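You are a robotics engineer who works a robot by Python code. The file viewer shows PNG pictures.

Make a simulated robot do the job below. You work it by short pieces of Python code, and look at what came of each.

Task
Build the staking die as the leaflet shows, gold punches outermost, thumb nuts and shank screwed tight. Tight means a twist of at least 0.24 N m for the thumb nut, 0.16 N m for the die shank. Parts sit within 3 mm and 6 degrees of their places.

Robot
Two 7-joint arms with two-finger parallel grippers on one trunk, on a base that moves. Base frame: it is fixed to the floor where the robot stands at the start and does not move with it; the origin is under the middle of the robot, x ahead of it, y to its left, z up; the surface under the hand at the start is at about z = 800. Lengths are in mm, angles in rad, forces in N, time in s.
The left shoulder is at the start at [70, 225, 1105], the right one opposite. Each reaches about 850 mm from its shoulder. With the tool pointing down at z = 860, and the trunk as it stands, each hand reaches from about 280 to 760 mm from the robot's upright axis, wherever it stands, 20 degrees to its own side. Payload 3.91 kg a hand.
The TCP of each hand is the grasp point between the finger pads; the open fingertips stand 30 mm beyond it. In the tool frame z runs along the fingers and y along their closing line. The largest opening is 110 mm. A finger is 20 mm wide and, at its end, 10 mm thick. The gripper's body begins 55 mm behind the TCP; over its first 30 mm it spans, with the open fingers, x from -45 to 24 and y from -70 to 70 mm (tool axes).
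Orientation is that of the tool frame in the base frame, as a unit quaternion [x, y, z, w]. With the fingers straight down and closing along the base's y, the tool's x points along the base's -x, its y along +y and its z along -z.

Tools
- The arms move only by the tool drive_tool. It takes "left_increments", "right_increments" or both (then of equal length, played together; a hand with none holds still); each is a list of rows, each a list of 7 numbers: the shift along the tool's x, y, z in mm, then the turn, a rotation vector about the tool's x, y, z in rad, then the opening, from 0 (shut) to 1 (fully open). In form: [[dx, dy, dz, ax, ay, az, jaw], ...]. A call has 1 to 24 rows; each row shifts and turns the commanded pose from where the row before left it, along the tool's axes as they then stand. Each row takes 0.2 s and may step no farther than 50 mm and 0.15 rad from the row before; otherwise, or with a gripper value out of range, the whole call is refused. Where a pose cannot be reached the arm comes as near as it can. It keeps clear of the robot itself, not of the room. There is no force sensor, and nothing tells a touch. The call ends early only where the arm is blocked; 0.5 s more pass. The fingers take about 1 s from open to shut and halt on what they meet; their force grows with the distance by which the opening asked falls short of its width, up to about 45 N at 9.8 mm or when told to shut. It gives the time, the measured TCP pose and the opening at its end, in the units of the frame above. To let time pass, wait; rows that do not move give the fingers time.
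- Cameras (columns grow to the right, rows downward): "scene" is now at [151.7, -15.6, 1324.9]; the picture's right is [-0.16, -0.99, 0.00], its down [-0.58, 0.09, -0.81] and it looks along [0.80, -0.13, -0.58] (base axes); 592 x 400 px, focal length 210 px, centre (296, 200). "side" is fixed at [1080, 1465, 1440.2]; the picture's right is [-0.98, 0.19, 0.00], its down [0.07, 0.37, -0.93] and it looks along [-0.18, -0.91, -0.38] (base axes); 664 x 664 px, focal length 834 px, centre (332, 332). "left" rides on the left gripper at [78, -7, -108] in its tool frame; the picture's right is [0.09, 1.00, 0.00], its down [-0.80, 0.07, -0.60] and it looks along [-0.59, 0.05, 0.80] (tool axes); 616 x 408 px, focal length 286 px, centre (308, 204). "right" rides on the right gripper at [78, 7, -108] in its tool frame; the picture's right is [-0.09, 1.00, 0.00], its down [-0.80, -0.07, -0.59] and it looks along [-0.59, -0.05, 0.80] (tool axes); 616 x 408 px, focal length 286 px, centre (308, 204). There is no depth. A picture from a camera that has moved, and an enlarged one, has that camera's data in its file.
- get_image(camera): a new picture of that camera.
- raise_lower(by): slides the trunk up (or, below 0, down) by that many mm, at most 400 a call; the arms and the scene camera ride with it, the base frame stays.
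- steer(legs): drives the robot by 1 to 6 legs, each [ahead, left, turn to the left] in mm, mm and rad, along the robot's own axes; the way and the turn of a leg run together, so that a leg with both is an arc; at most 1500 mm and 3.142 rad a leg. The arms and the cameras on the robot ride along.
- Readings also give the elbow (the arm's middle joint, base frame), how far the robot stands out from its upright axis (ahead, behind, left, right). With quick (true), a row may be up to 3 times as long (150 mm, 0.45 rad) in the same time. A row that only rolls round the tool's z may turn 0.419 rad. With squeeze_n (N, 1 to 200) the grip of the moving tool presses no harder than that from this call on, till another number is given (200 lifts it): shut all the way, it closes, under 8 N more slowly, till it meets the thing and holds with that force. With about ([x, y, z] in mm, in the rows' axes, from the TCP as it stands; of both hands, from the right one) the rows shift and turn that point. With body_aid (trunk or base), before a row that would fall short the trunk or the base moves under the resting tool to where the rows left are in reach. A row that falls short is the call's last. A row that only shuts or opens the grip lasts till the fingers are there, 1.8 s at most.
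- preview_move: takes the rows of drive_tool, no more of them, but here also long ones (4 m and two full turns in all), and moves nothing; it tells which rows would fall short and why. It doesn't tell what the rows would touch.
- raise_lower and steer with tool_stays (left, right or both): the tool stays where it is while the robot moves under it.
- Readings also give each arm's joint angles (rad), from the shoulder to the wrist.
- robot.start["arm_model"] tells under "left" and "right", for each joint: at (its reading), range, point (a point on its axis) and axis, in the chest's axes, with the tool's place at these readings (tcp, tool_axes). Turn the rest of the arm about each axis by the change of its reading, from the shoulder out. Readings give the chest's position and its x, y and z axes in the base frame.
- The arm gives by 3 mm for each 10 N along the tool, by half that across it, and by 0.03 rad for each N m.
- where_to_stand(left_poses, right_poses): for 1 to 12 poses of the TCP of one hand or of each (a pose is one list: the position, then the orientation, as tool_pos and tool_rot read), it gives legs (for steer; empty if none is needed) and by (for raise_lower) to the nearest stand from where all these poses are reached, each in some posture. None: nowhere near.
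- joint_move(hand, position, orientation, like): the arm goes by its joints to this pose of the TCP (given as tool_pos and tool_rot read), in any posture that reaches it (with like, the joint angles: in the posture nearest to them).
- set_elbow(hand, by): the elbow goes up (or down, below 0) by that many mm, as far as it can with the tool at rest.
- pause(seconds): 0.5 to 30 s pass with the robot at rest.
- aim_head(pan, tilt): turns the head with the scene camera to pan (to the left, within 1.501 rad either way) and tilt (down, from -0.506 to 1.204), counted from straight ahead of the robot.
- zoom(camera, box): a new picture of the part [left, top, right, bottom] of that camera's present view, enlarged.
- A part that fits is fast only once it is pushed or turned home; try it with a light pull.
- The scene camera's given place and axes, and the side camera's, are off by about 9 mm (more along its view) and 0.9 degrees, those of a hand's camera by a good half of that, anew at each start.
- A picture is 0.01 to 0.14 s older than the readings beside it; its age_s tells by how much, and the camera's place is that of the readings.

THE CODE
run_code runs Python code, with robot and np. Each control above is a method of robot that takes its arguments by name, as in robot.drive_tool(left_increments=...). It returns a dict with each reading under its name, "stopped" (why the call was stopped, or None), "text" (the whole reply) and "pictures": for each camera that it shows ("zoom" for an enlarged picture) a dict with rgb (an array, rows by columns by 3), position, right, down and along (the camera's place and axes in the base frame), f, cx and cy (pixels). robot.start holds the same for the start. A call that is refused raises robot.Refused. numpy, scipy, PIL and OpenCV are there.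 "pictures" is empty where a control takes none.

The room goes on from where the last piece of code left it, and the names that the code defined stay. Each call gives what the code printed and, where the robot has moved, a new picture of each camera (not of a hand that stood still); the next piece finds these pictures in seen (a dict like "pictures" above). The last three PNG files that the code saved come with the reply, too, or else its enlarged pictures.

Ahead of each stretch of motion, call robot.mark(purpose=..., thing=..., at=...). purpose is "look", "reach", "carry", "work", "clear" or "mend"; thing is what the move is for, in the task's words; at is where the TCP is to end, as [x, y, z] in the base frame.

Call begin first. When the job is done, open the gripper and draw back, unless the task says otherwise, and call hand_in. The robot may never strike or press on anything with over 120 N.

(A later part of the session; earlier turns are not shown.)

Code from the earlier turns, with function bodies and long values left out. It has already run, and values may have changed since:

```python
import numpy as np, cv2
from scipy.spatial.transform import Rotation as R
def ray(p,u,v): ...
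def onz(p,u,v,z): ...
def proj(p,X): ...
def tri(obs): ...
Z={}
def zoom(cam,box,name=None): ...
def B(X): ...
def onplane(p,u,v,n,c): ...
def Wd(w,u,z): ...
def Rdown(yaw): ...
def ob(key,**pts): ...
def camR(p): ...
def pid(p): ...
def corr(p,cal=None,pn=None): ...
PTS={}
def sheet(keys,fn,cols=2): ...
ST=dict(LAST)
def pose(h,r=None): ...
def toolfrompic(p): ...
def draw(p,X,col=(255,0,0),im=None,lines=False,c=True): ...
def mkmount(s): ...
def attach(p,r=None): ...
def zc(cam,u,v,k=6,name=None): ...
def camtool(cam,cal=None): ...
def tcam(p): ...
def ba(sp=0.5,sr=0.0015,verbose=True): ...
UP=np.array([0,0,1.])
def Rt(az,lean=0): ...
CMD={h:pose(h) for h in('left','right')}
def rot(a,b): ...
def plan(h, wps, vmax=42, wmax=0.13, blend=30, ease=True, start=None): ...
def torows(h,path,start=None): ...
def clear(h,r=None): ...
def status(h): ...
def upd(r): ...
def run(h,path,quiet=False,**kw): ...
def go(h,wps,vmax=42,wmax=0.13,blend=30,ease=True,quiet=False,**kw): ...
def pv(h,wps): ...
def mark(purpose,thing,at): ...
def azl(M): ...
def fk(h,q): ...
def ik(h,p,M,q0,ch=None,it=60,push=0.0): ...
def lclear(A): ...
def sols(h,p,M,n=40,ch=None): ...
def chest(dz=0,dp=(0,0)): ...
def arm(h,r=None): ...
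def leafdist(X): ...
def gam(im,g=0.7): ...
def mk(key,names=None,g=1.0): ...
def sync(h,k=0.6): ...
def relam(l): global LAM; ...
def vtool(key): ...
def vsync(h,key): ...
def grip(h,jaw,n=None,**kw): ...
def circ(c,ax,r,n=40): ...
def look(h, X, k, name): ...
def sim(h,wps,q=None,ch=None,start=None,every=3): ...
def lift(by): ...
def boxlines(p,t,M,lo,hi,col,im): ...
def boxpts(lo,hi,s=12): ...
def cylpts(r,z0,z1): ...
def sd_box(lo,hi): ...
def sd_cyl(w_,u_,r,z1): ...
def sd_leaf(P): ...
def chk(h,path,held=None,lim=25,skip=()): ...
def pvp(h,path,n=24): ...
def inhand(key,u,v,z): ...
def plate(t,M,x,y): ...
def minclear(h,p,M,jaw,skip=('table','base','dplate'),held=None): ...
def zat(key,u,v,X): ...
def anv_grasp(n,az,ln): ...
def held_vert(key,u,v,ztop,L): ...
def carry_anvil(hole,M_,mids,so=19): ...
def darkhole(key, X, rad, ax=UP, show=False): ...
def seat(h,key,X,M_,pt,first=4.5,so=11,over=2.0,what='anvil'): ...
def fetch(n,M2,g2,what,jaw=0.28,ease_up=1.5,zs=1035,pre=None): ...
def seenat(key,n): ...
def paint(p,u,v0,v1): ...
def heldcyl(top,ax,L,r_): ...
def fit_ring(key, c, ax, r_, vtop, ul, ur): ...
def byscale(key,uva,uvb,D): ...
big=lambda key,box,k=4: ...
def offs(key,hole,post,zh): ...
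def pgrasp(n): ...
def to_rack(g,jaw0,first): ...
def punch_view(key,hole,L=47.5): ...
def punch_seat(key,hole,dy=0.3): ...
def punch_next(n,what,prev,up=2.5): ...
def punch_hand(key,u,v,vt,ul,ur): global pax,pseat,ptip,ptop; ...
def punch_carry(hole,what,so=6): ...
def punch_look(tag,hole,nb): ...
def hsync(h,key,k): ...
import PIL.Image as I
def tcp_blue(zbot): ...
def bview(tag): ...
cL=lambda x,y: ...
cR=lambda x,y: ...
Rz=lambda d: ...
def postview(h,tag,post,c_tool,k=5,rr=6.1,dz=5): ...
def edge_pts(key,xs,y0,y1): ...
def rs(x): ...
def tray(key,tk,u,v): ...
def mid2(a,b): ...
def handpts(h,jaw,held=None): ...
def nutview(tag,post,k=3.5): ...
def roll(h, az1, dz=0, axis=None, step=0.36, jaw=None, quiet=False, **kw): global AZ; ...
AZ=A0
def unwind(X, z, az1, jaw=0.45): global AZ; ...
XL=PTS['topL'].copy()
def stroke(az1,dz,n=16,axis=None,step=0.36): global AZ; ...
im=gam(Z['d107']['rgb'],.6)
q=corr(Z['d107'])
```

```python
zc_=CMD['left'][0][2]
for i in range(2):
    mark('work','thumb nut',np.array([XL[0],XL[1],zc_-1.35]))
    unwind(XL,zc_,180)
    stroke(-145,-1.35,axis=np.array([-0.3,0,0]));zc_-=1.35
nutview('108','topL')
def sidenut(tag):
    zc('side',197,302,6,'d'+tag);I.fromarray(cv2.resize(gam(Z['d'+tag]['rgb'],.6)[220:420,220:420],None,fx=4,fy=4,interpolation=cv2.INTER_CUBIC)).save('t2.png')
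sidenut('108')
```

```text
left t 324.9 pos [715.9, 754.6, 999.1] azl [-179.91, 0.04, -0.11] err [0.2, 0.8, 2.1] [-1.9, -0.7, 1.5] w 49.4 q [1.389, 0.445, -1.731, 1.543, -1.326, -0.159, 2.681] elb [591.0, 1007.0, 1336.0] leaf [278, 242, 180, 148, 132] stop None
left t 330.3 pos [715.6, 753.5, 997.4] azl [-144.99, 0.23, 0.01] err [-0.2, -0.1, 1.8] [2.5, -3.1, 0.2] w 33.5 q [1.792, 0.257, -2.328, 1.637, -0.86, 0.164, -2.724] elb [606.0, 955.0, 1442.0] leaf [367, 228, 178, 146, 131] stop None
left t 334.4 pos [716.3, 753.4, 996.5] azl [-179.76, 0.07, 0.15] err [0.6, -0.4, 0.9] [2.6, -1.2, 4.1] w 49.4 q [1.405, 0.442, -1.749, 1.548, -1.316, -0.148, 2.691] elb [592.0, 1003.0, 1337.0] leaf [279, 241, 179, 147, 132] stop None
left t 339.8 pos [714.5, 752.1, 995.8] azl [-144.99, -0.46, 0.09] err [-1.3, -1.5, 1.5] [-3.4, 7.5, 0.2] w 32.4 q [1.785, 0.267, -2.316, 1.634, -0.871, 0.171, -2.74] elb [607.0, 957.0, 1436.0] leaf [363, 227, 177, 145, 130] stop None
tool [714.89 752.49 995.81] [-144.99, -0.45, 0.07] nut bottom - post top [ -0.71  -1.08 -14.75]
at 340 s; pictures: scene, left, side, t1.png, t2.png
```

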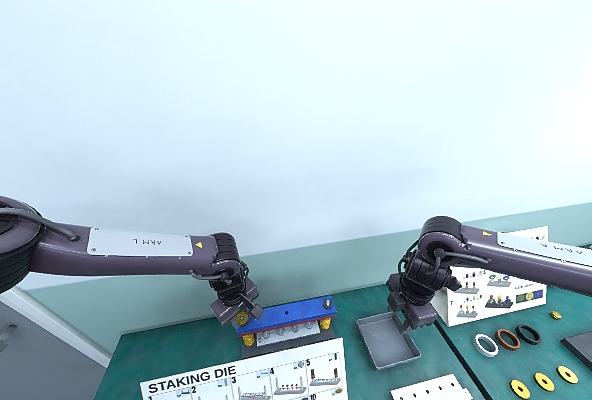

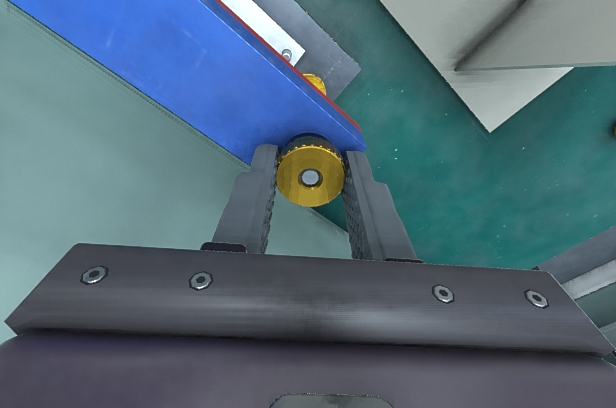

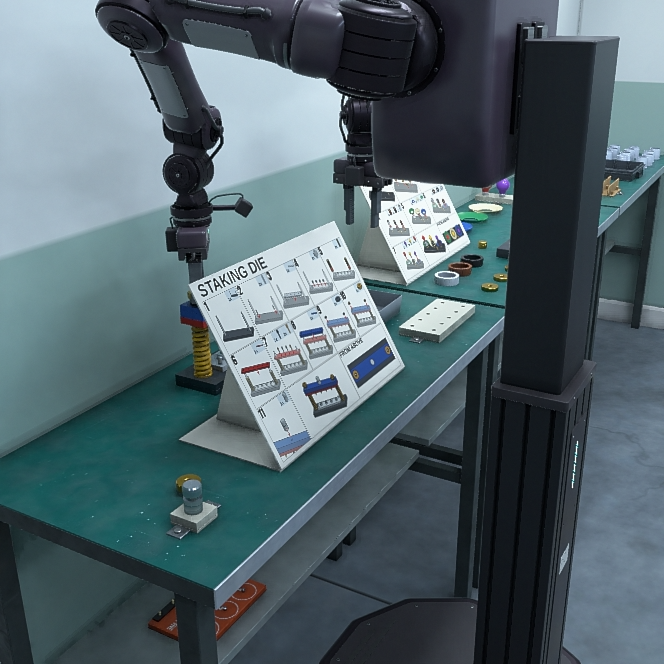

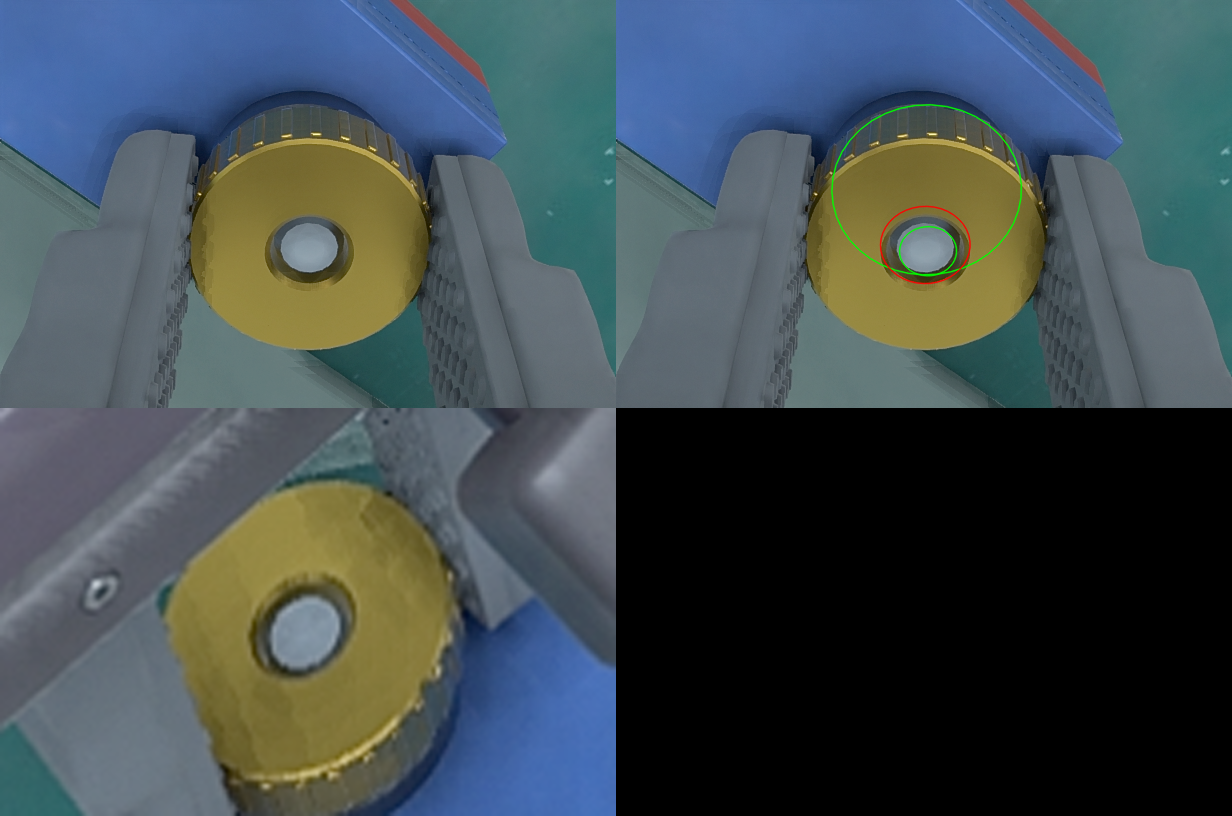

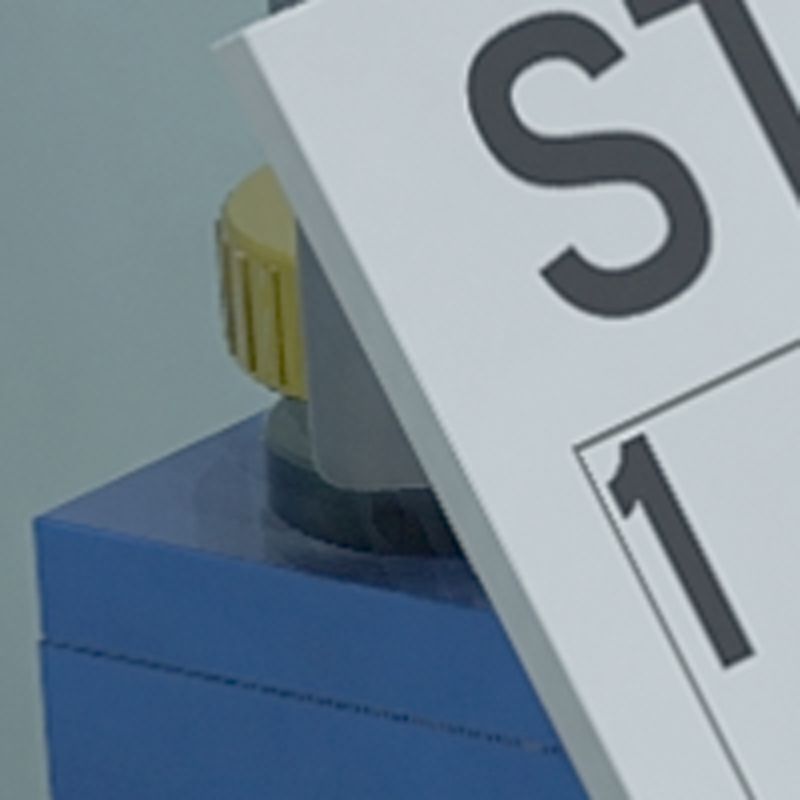

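```python
mark('work','thumb nut',np.array([XL[0],XL[1],zc_-1.35]))
unwind(XL,zc_+0.3,180)
nutview('109','topL');sidenut('109')
```

```text
left t 343.9 pos [714.8, 752.3, 996.1] azl [-179.55, 0.0, 0.0] err [-0.9, -1.5, 1.5] [0.0, 0.0, 7.9] w 49.6 q [1.382, 0.442, -1.733, 1.539, -1.319, -0.168, 2.683] elb [589.0, 1000.0, 1334.0] leaf [276, 239, 178, 146, 131] stop None
tool [715.1  753.2  995.73] [-179.61, 0.01, 0.07] nut bottom - post top [ -0.12  -0.47 -14.84]
at 344 s; pictures: scene, left, side, t1.png, t2.png
```

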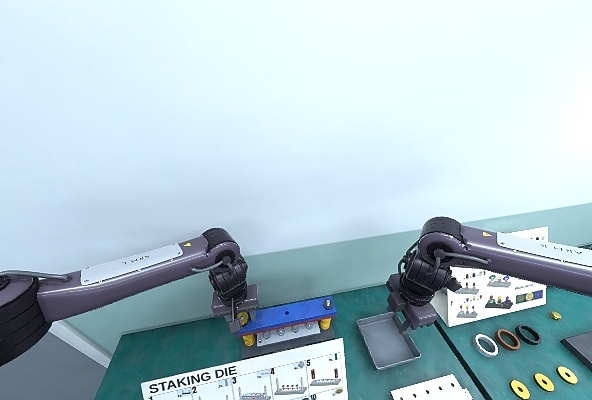

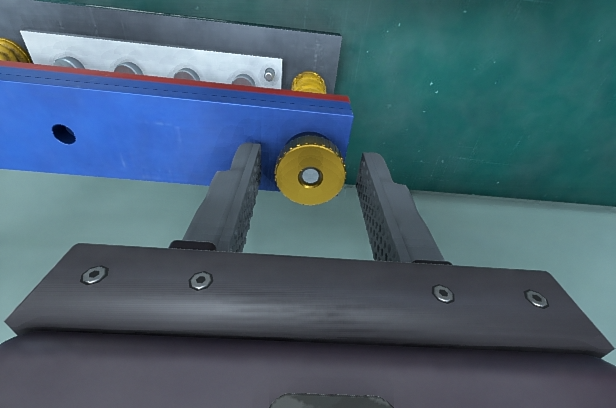

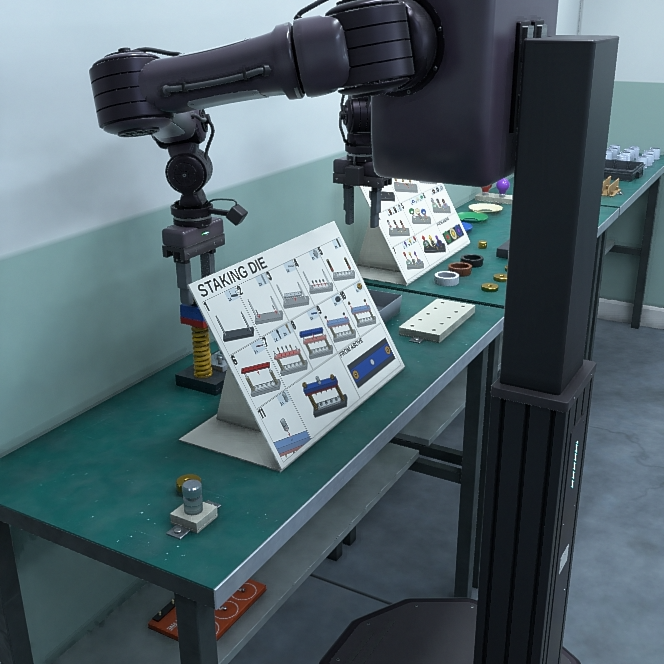

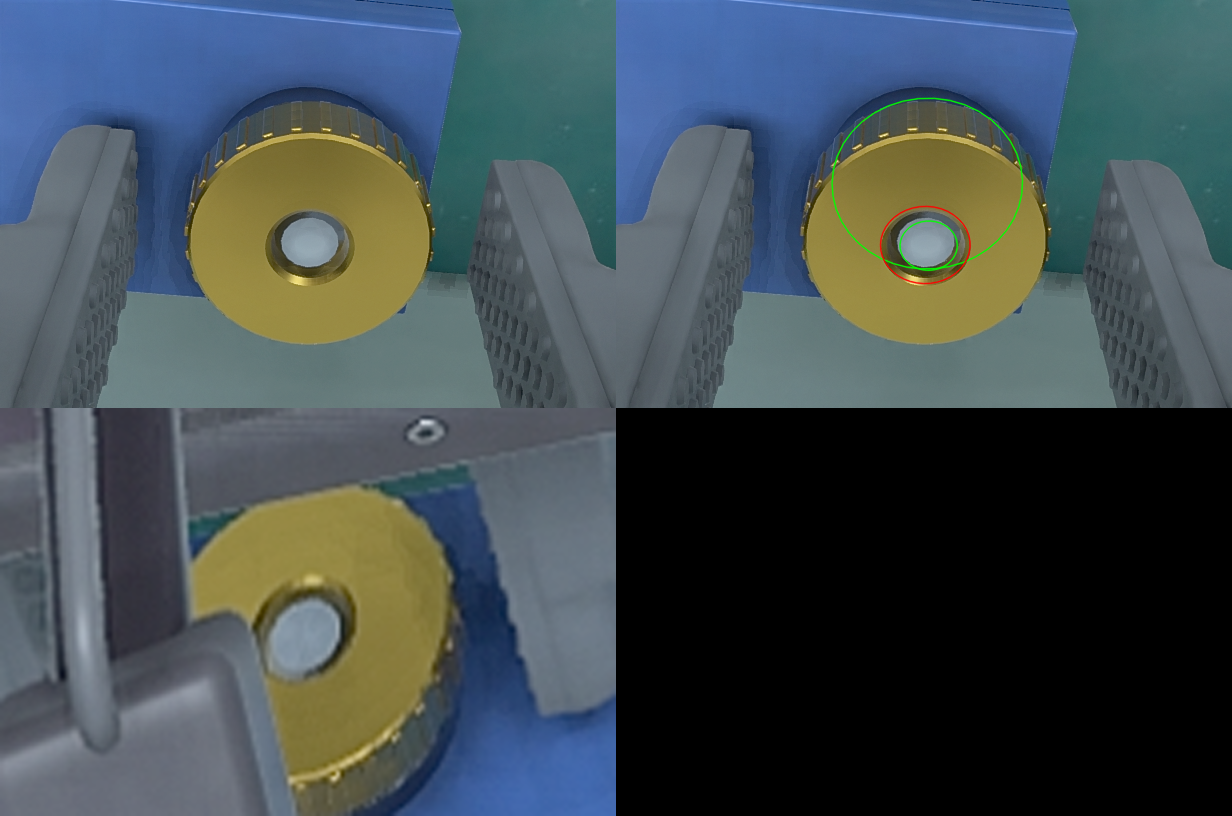

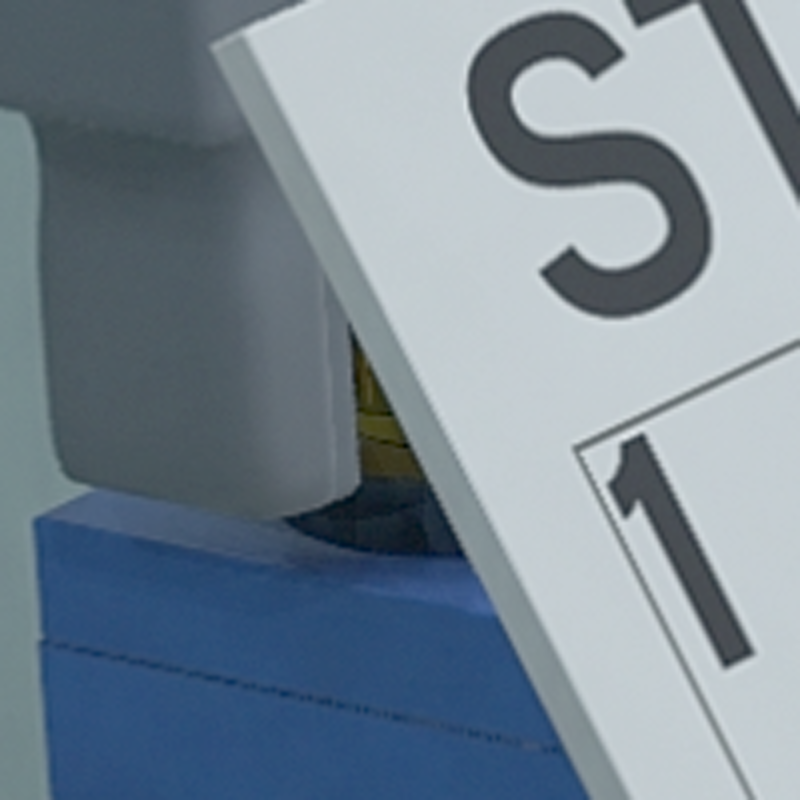

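```python
def knurl(tag):
    t,M=pose('left');look('left',t+M@np.array([17,0,20.]),6,'k'+tag);return gam(Z['k'+tag]['rgb'],.7)[110:300]
def yawerr(): return B(R.from_matrix(pose('left')[1]@CMD['left'][1].T).as_rotvec())[2]*1000
ims=[]
stroke(60,-0.5,axis=np.array([-0.3,0,0]),step=0.3);ims.append(knurl('110a'))
for a in (-10,-80,-145):
    if yawerr()>10: break
    roll('left',a,dz=-0.28,axis=np.array([-0.3,0,0]),step=0.25);ims.append(knurl('110_%d'%a))
I.fromarray(np.vstack(ims)).save('t3.png')
nutview('110','topL');sidenut('110')
```

```text
left t 347.6 pos [714.8, 752.1, 995.3] azl [59.73, 0.23, -0.04] err [-1.4, -1.9, 1.2] [-3.1, 2.5, -4.7] w 32.7 q [1.618, 0.375, -2.063, 1.593, -1.093, 0.035, 0.702] elb [599.0, 988.0, 1392.0] leaf [327, 233, 177, 145, 131] stop None
left t 349.1 pos [717.5, 752.3, 993.8] azl [-9.88, 0.15, -0.05] err [1.2, -1.4, -0.0] [1.4, 2.5, 2.1] w 33.7 q [1.726, 0.305, -2.229, 1.613, -0.953, 0.122, -0.429] elb [605.0, 968.0, 1420.0] leaf [351, 229, 177, 146, 132] stop None
left t 350.6 pos [715.8, 752.8, 993.9] azl [-80.13, 0.01, 0.26] err [-0.3, -0.7, 0.4] [-0.6, 4.4, -2.3] w 33.7 q [1.731, 0.298, -2.246, 1.614, -0.935, 0.127, -1.648] elb [606.0, 962.0, 1426.0] leaf [354, 228, 177, 145, 131] stop None
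left t 352.0 pos [715.5, 753.1, 994.1] azl [-144.76, -0.01, 0.11] err [-0.2, -0.6, 0.8] [1.6, 1.2, 4.2] w 33.5 q [1.801, 0.25, -2.34, 1.635, -0.85, 0.18, -2.716] elb [605.0, 956.0, 1441.0] leaf [364, 225, 175, 144, 131] stop None
tool [715.18 753.2  993.51] [-144.78, -0.07, 0.11] nut bottom - post top [ -0.25  -0.23 -17.05]
at 352 s; pictures: scene, left, side, t3.png, t1.png, t2.png
```

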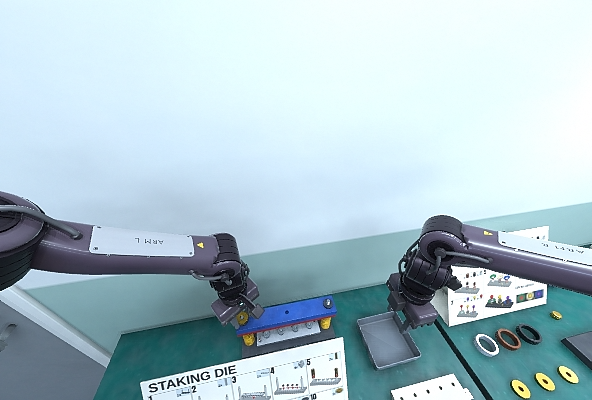

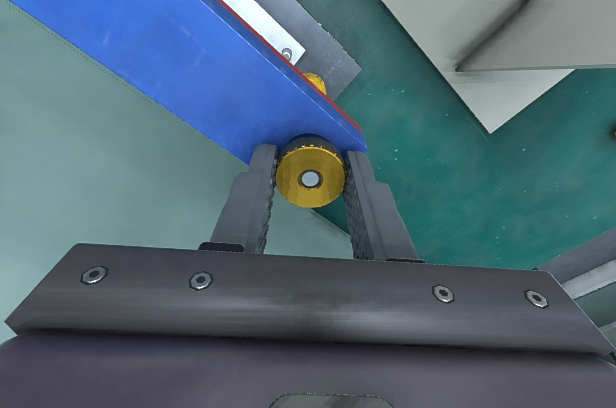

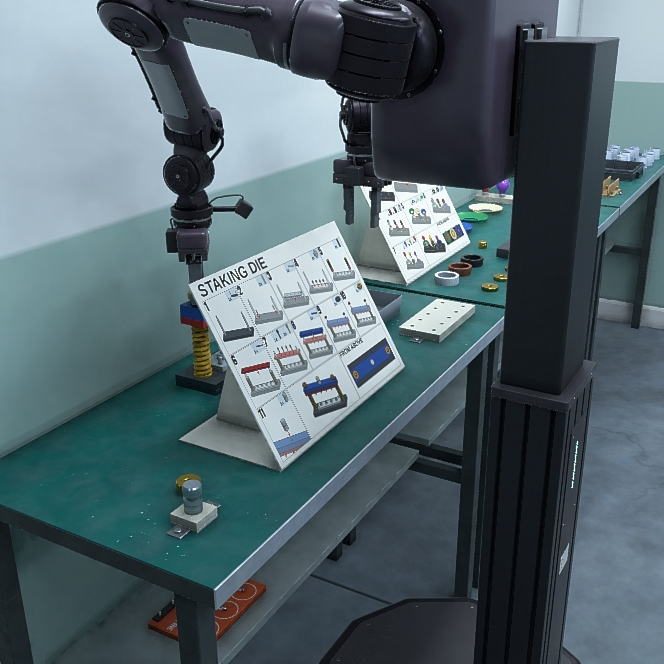

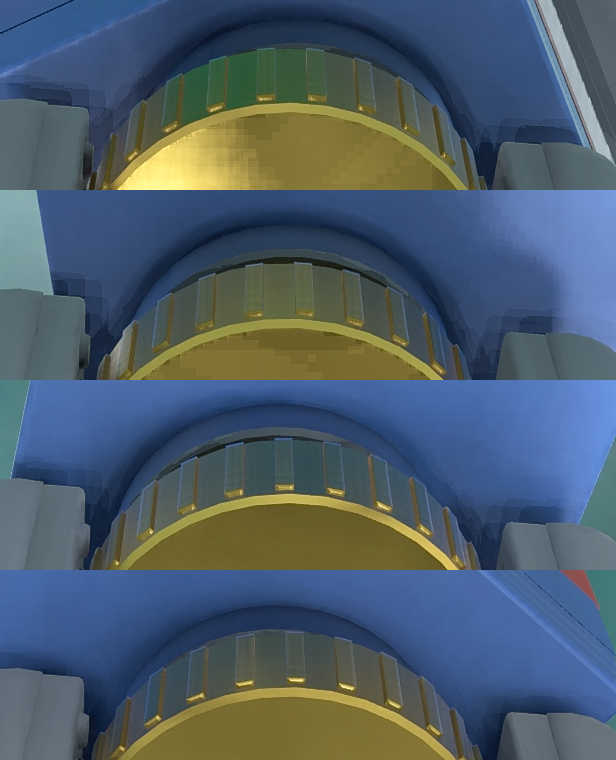

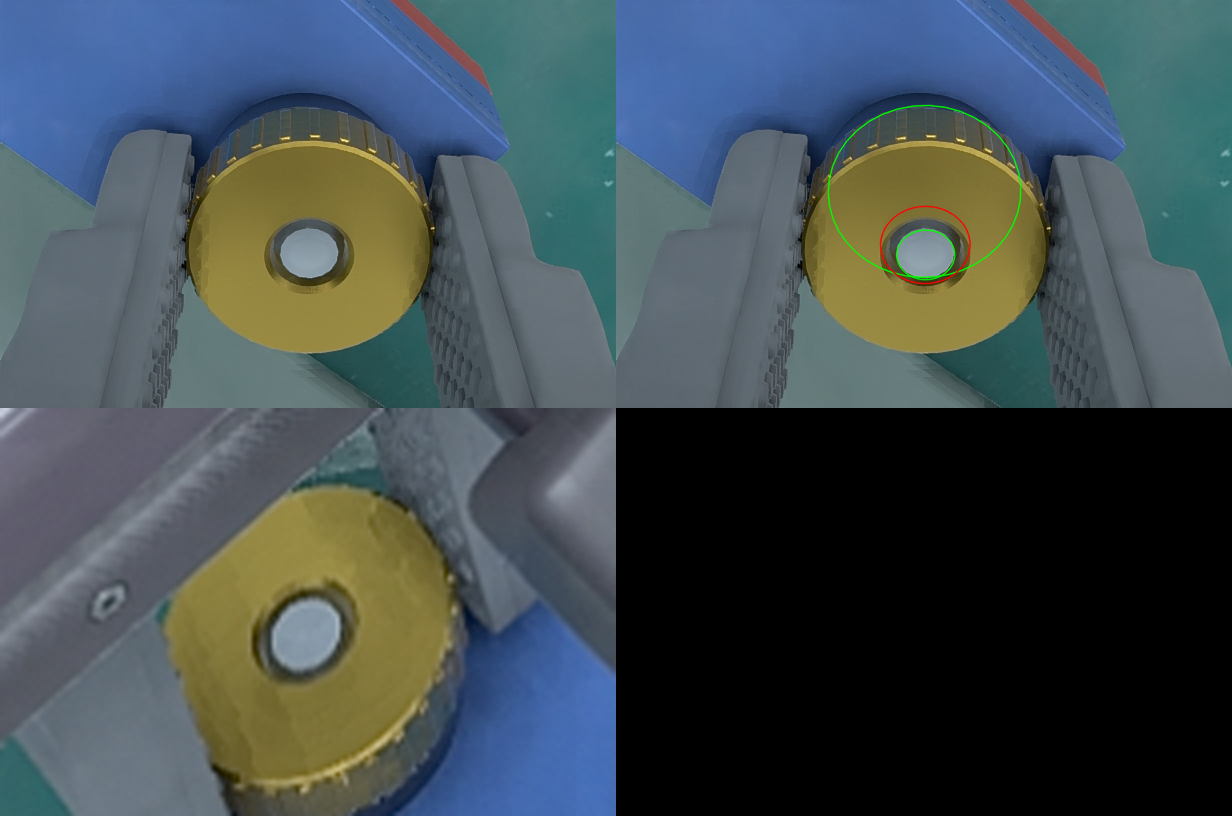

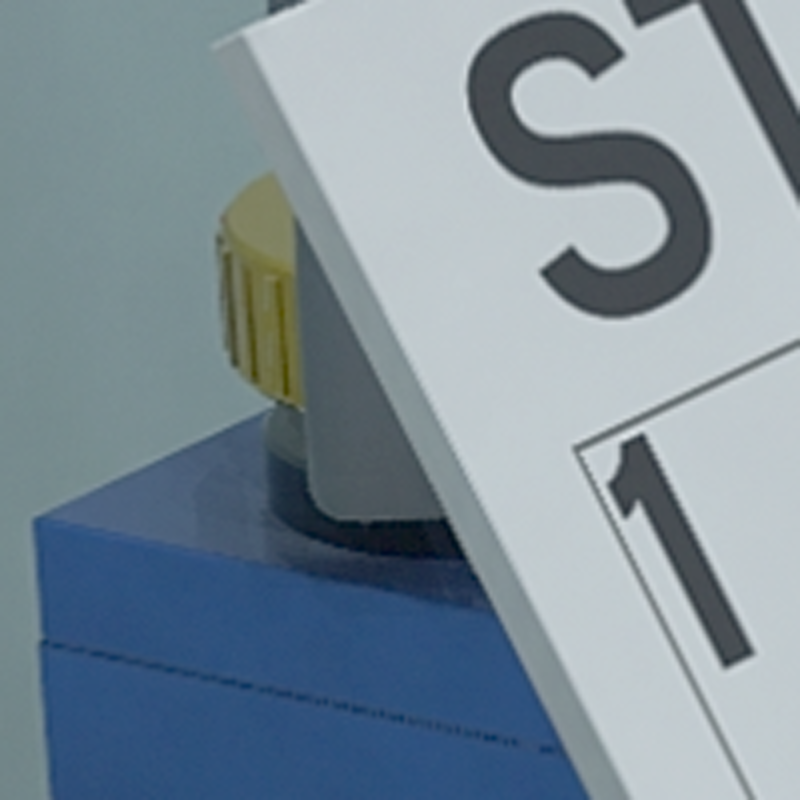

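```python
zc('scene',285,315,5,'s111')
ims=[];imd=[]
def snap(tag):
    ims.append(knurl(tag));zc('side',197,302,6,'d'+tag);imd.append(cv2.resize(gam(Z['d'+tag]['rgb'],.6)[255:335,265:305],None,fx=6,fy=6,interpolation=cv2.INTER_CUBIC))
    print(tag,'yaw lag',round(yawerr(),1),'vtool az',azl(vtool('k'+tag)[1]),'cmd',azl(CMD['left'][1]))
grip('left',0.0,40);snap('111a')
roll('left',-150,axis=np.array([-0.6,0,0]),step=0.05);snap('111b')
roll('left',-155,axis=np.array([-0.6,0,0]),step=0.05);snap('111c')
I.fromarray(np.vstack(ims)).save('t1.png');I.fromarray(np.hstack(imd)).save('t2.png')
zc('scene',285,315,5,'s112');sheet([Z['s111']['rgb'],Z['s112']['rgb']],'t3.png')
```

```text
left t 352.7 pos [715.6, 753.0, 994.1] azl [-144.87, -0.01, 0.23] err [-0.2, -0.6, 0.8] [3.1, 2.5, 2.2] w 33.4 q [1.803, 0.246, -2.34, 1.635, -0.85, 0.178, -2.716] elb [608.0, 951.0, 1440.0] leaf [364, 225, 176, 144, 131] stop None
111a yaw lag 2.2 vtool az [-144.9, -0.02, 0.19] cmd [-145.0, 0.0, 0.0]
left t 353.6 pos [715.2, 752.8, 994.1] azl [-149.82, -0.1, -0.13] err [-0.5, -0.9, 0.8] [-2.8, 0.5, 3.1] w 32.9 q [1.812, 0.239, -2.354, 1.641, -0.833, 0.185, -2.793] elb [605.0, 948.0, 1442.0] leaf [366, 224, 175, 143, 130] stop None
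111b yaw lag 3.1 vtool az [-149.83, -0.08, -0.02] cmd [-150.0, 0.0, 0.0]
left t 354.9 pos [715.5, 753.3, 992.9] azl [-154.9, -0.02, 0.11] err [-0.2, -0.4, -0.4] [1.7, 1.1, 1.8] w 32.4 q [1.822, 0.229, -2.372, 1.641, -0.819, 0.197, -2.871] elb [604.0, 944.0, 1444.0] leaf [368, 224, 175, 143, 130] stop None
111c yaw lag 1.8 vtool az [-154.87, -0.11, 0.14] cmd [-155.0, 0.0, 0.0]
at 355 s; pictures: scene, left, side, t1.png, t2.png, t3.png
```

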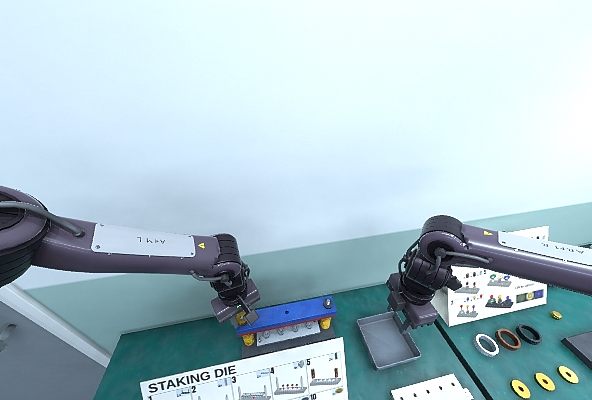

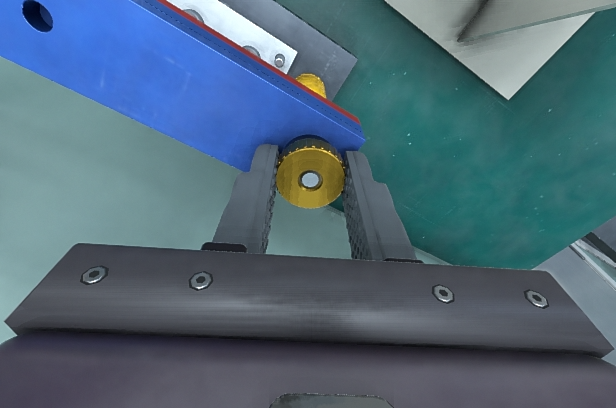

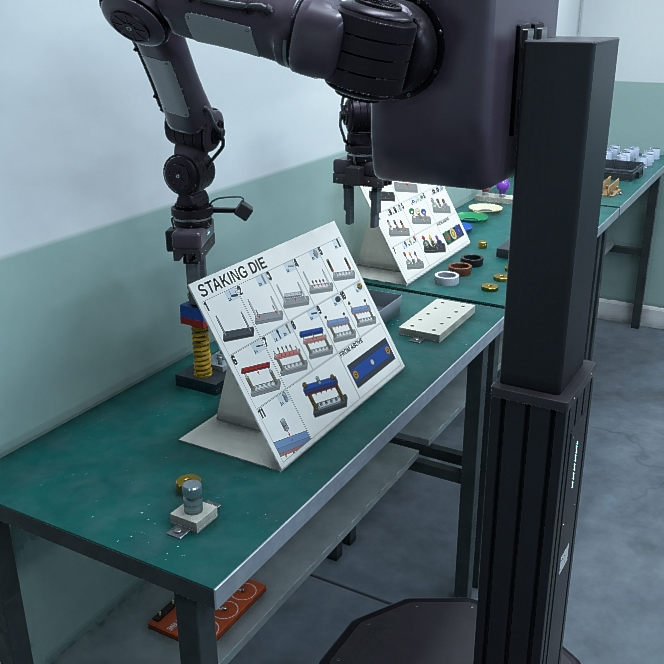

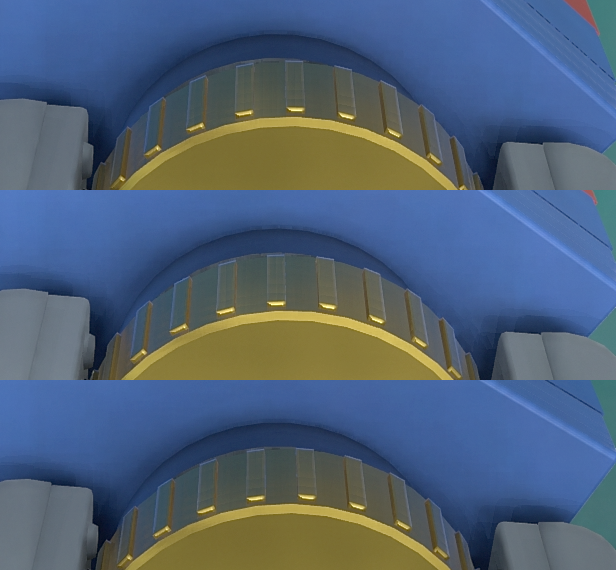

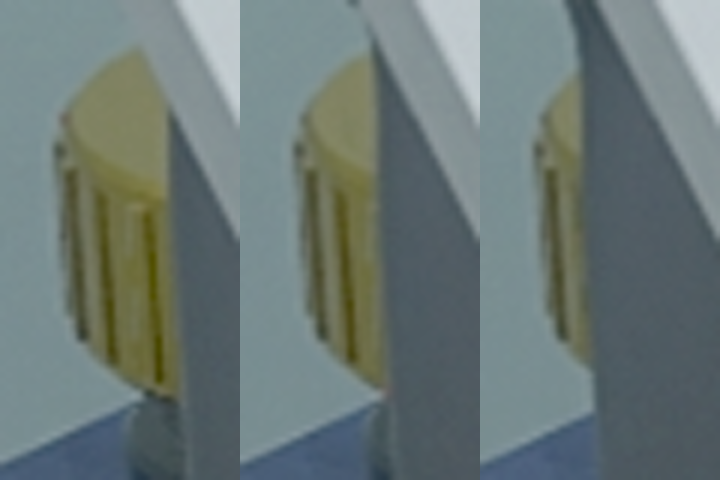

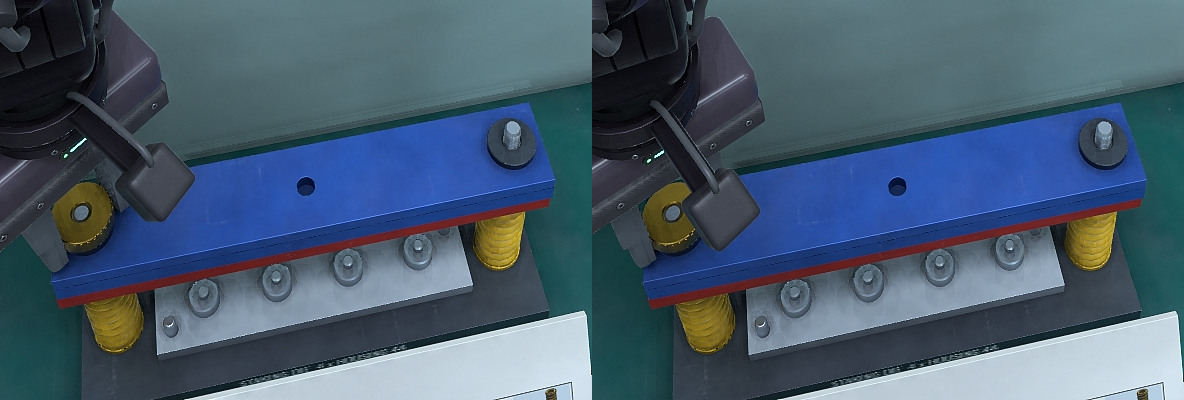

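```python
ims=ims[-1:];imd=imd[-1:]
roll('left',-158,axis=np.array([-0.6,0,0]),step=0.04);snap('113a')
roll('left',-161,axis=np.array([-0.6,0,0]),step=0.04);snap('113b')
I.fromarray(np.vstack(ims)).save('t1.png');I.fromarray(np.hstack(imd)).save('t2.png')
print(ST['text'] if 'text' in ST else ST.keys())
```

```text
left t 355.8 pos [715.8, 753.6, 992.8] azl [-157.55, -0.34, -0.06] err [0.1, -0.1, -0.5] [-3.1, 5.1, 7.8] w 32.4 q [1.827, 0.229, -2.381, 1.644, -0.805, 0.202, -2.916] elb [607.0, 949.0, 1448.0] leaf [369, 224, 175, 143, 131] stop None
113a yaw lag 7.8 vtool az [-157.61, -0.33, -0.06] cmd [-158.0, 0.0, 0.0]
left t 356.5 pos [715.8, 753.6, 992.8] azl [-160.12, -0.09, -0.13] err [0.2, -0.2, -0.5] [-2.7, 0.7, 15.4] w 32.4 q [1.833, 0.223, -2.388, 1.646, -0.796, 0.202, -2.957] elb [604.0, 947.0, 1449.0] leaf [370, 224, 175, 144, 130] stop None
113b yaw lag 15.4 vtool az [-160.26, -0.1, -0.09] cmd [-161.0, 0.0, 0.0]
clock: 356.5
left_tool_pos: [1035.0, 95.5, 992.8]
left_tool_rot: [0.185, 0.983, -0.001, -0.001]
left_gripper_width: 32.4
left_joint angles: [1.833, 0.223, -2.388, 1.646, -0.796, 0.202, -2.957]
left_elbow: [1078.4, 314.9, 1449.4]
right_tool_pos: [686.9, -140.2, 1044.5]
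right_tool_rot: [-0.411, 0.912, 0.001, 0.002]
right_gripper_width: 45.9
right_joint angles: [1.553, 1.307, -1.826, 2.084, -1.332, -0.136, 0.749]
right_elbow: [409.0, -141.4, 1379.7]
left joints allow a turn about the tool's z of: [0.0, -6.283]
trunk travel left (down, up): [-882.0, 58.0]
robot x, y, heading: [626.5, 347.9, -0.731]
stands out: [521.0, 265.0, 349.0, 582.0]
chest position: [627.1, 343.8, 1386.3]
chest axes: [[0.7423, -0.67, -0.0038], [0.67, 0.7423, 0.0012], [0.002, -0.0034, 1.0]]
head pan, tilt: [-0.161, 0.62]
at 357 s; pictures: scene, left, side, t1.png, t2.png
```

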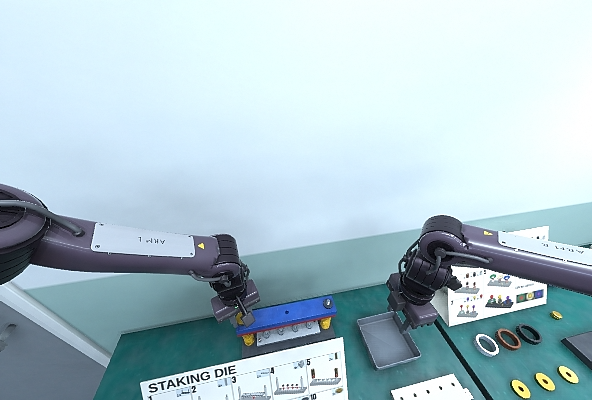

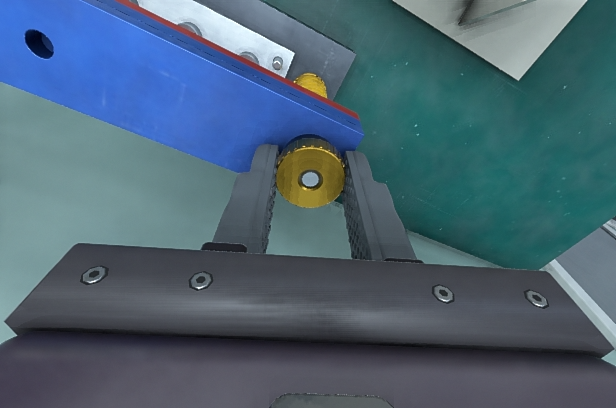

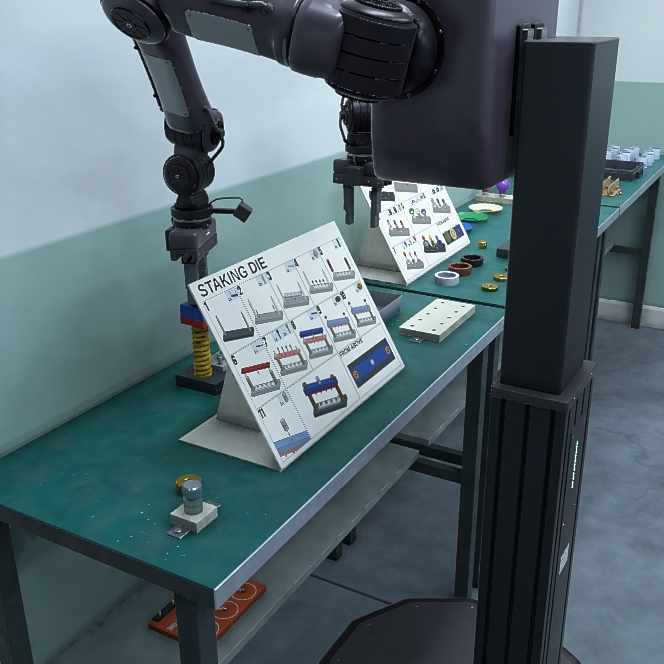

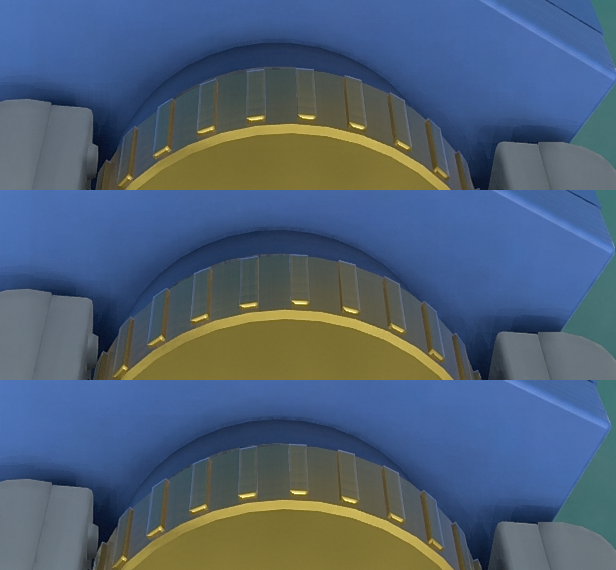

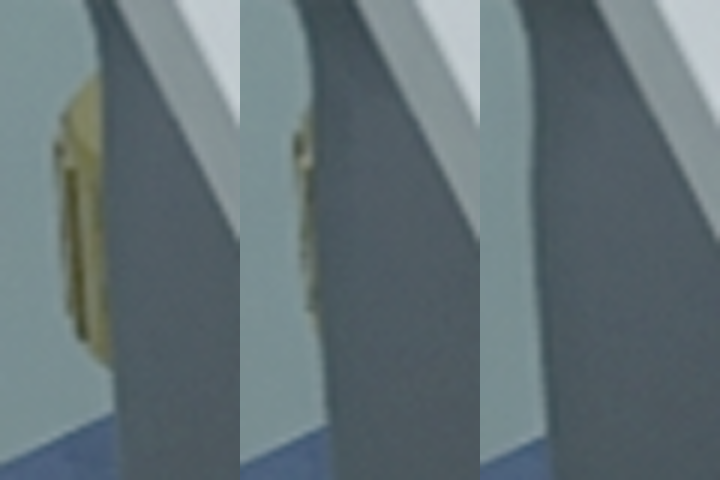

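```python
def yawpics(tag):
    zc('left',52,45,6,'ya'+tag);zc('left',330,120,6,'yb'+tag)
yawpics('0');y0=yawerr();v0=azl(vtool('ya0')[1])
mark('clear','thumb nut',CMD['left'][0]+UP*30)
grip('left',0.45)
yawpics('1');print('lag',y0,'->',yawerr(),v0,azl(vtool('ya1')[1]))
sheet([Z[k]['rgb'] for k in ['ya0','ya1','yb0','yb1']],'t1.png')
```

```text
left t 357.5 pos [716.0, 753.2, 993.5] azl [-160.95, -0.23, -0.04] err [0.3, -0.5, 0.2] [-2.0, 3.5, 0.9] w 49.1 q [1.834, 0.22, -2.389, 1.646, -0.796, 0.206, -2.964] elb [605.0, 944.0, 1452.0] leaf [370, 224, 176, 145, 131] stop None
lag 15.41608150799007 -> 0.9120676605705029 [-160.26, -0.1, -0.09] [-160.92, -0.21, -0.03]
at 357 s; pictures: scene, left, side, t1.png
```

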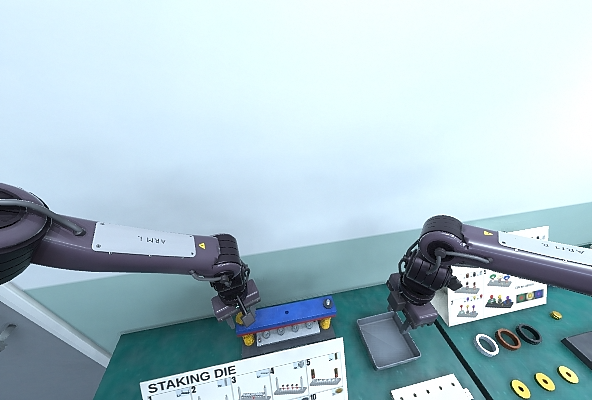

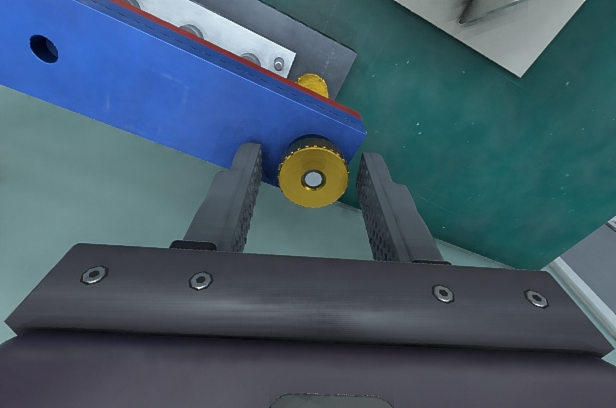

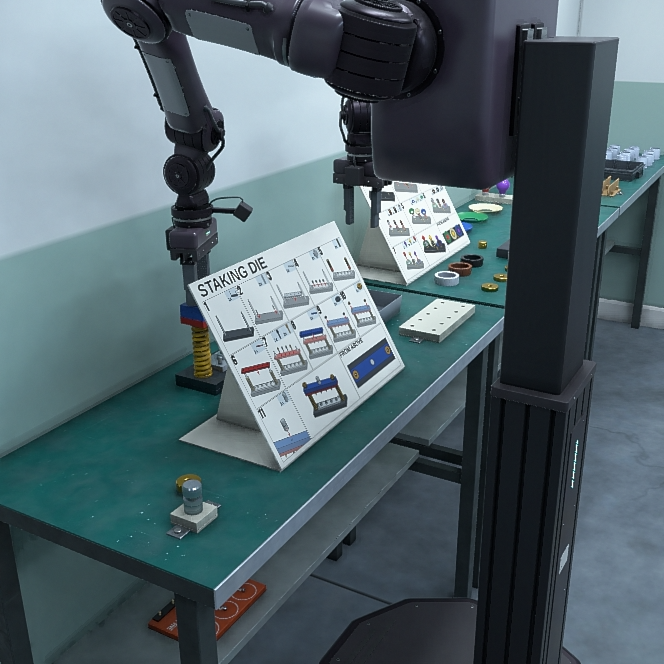

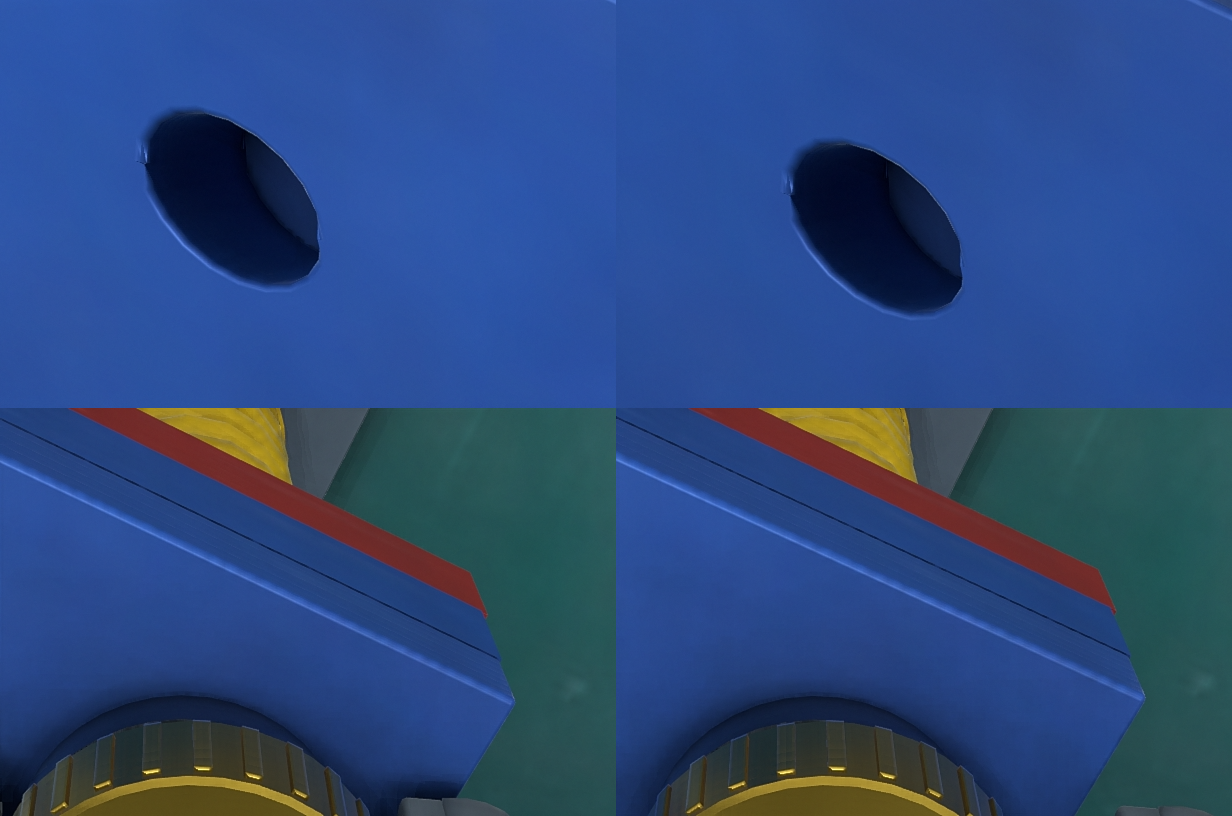

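```python
def tpt(key,u,v,zt):
    o,d=ray(tcam(Z[key]),u,v);return o+d*(zt-o[2])/d[2]
def shift(k0,k1,box):
    a=cv2.cvtColor(np.array(Z[k0]['rgb']),cv2.COLOR_RGB2GRAY).astype(np.float32);b=cv2.cvtColor(np.array(Z[k1]['rgb']),cv2.COLOR_RGB2GRAY).astype(np.float32)
    x0,y0,x1,y1=box;r=cv2.matchTemplate(b,a[y0:y1,x0:x1],cv2.TM_CCOEFF_NORMED);j,i=np.unravel_index(r.argmax(),r.shape)
    sub=lambda m,c,p:0.5*(m-p)/(m-2*c+p)
    return np.array([i+sub(r[j,i-1],r[j,i],r[j,i+1])-x0,j+sub(r[j-1,i],r[j,i],r[j+1,i])-y0])
s1=shift('ya0','ya1',(125,90,340,305));s2=shift('yb0','yb1',(470,255,540,325));print(s1,s2)
for dz in (0,0.7):
    a0=tpt('ya0',232,198,38.3)-tpt('yb0',513,293,38.3);a1=tpt('ya1',232+s1[0],198+s1[1],38.3+dz)-tpt('yb1',513+s2[0],293+s2[1],38.3+dz)
    d=np.arctan2(a1[1],a1[0])-np.arctan2(a0[1],a0[0]);print('spring-back mrad',d*1000,'Nm',abs(d)/0.03,np.linalg.norm(a0),np.linalg.norm(a1))
```

```text
[28.24 29.76] [14.03 -3.87]
spring-back mrad -14.724666836115174 Nm 0.49082222787050583 149.9273196743752 149.4986506310606
spring-back mrad -14.724666836115174 Nm 0.49082222787050583 149.9273196743752 150.24697707174016
at 357 s; pictures: none, as the robot has not moved
```

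```python
am=robot.start['arm_model']['left'];print(np.array(am['range']).round(2).tolist())
for du in (-120,-170,-220):
    ch=chest(0,(0,du));print('shift',du)
    for nm,X in(('postR',PTS['topR']+UP*22),('mid',Wd(715,626,1010))):
        qq=np.array([1.55,0.3,-1.95,1.5,-1.18,0.0,1.25]);out=[]
        for az in (90,130,170,90,0,-90,-145):
            qq,e,A=ik('left',X,Rt(az,0),qq,ch,it=40,push=0.15);out.append((az,round(qq[1],2),round(qq[6],2),round(e,3)))
        print(nm,out,B(A[1]).round(),lclear(A))
    qq=np.array([1.2,1.1,-2.1,1.6,-0.7,-0.2,0.5])
    for az in (90,):
        qq,e,A=ik('left',Wd(471,1094,862),Rt(az,0),qq,ch,it=60,push=0.15);print('shank',qq,round(e,3),B(A[1]).round(),lclear(A))
```

```text
[[-1.15, 2.97], [-0.4, 2.57], [-2.57, 2.57], [0.03, 2.51], [-1.47, 1.47], [-2.01, 2.01], [-3.0, 3.0]]
shift -120
postR [(90, np.float64(-0.03), np.float64(1.34), np.float64(0.0)), (130, np.float64(-0.02), np.float64(2.02), np.float64(0.0)), (170, np.float64(-0.0), np.float64(2.68), np.float64(0.0)), (90, np.float64(-0.06), np.float64(1.41), np.float64(0.0)), (0, np.float64(-0.11), np.float64(-0.06), np.float64(0.0)), (-90, np.float64(-0.14), np.float64(-1.58), np.float64(0.0)), (-145, np.float64(-0.13), np.float64(-2.55), np.float64(0.0))] [ 609.  715. 1427.] [354, 223, 181, 149, 133]
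mid [(90, np.float64(0.37), np.float64(1.24), np.float64(0.0)), (130, np.float64(0.37), np.float64(1.93), np.float64(0.0)), (170, np.float64(0.39), np.float64(2.61), np.float64(0.0)), (90, np.float64(0.33), np.float64(1.29), np.float64(0.0)), (0, np.float64(0.28), np.float64(-0.22), np.float64(0.0)), (-90, np.float64(0.25), np.float64(-1.76), np.float64(0.0)), (-145, np.float64(0.24), np.float64(-2.71), np.float64(0.0))] [ 606.  828. 1449.] [370, 238, 188, 154, 132]
shank [ 1.03  1.59 -2.07  1.58 -0.53  0.    0.01] 0.0 [ 326. 1075. 1373.] [407, 202, 181, 169, 156]
shift -170
postR [(90, np.float64(0.13), np.float64(1.32), np.float64(0.0)), (130, np.float64(0.14), np.float64(2.0), np.float64(0.0)), (170, np.float64(0.15), np.float64(2.67), np.float64(0.0)), (90, np.float64(0.09), np.float64(1.38), np.float64(0.0)), (0, np.float64(0.04), np.float64(-0.1), np.float64(0.0)), (-90, np.float64(0.01), np.float64(-1.63), np.float64(0.0)), (-145, np.float64(0.01), np.float64(-2.59), np.float64(0.0))] [ 613.  708. 1436.] [360, 226, 181, 149, 133]
mid [(90, np.float64(0.51), np.float64(1.16), np.float64(0.0)), (130, np.float64(0.52), np.float64(1.84), np.float64(0.0)), (170, np.float64(0.53), np.float64(2.53), np.float64(0.0)), (90, np.float64(0.48), np.float64(1.2), np.float64(0.0)), (0, np.float64(0.44), np.float64(-0.33), np.float64(0.0)), (-90, np.float64(0.42), np.float64(-1.88), np.float64(0.0)), (-145, np.float64(0.39), np.float64(-2.81), np.float64(0.0))] [ 595.  821. 1448.] [371, 240, 188, 154, 132]
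shank [ 1.02  1.56 -2.07  1.42 -0.52  0.13 -0.06] 0.0 [ 333. 1024. 1369.] [399, 194, 181, 169, 156]
shift -220
postR [(90, np.float64(0.28), np.float64(1.27), np.float64(0.0)), (130, np.float64(0.29), np.float64(1.95), np.float64(0.0)), (170, np.float64(0.3), np.float64(2.63), np.float64(0.0)), (90, np.float64(0.24), np.float64(1.33), np.float64(0.0)), (0, np.float64(0.19), np.float64(-0.18), np.float64(0.0)), (-90, np.float64(0.16), np.float64(-1.71), np.float64(0.0)), (-145, np.float64(0.16), np.float64(-2.67), np.float64(0.0))] [ 611.  702. 1440.] [363, 229, 181, 149, 133]
mid [(90, np.float64(0.65), np.float64(1.05), np.float64(0.0)), (130, np.float64(0.66), np.float64(1.74), np.float64(0.0)), (170, np.float64(0.67), np.float64(2.42), np.float64(0.0)), (90, np.float64(0.63), np.float64(1.08), np.float64(0.0)), (0, np.float64(0.59), np.float64(-0.46), np.float64(0.0)), (-90, np.float64(0.58), np.float64(-2.01), np.float64(0.0)), (-145, np.float64(0.53), np.float64(-2.93), np.float64(0.0))] [ 578.  810. 1448.] [373, 242, 188, 154, 132]
shank [ 0.99  1.51 -2.09  1.22 -0.5   0.28 -0.1 ] 0.0 [ 346.  973. 1359.] [379, 184, 180, 169, 156]
at 357 s; pictures: none, as the robot has not moved
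```

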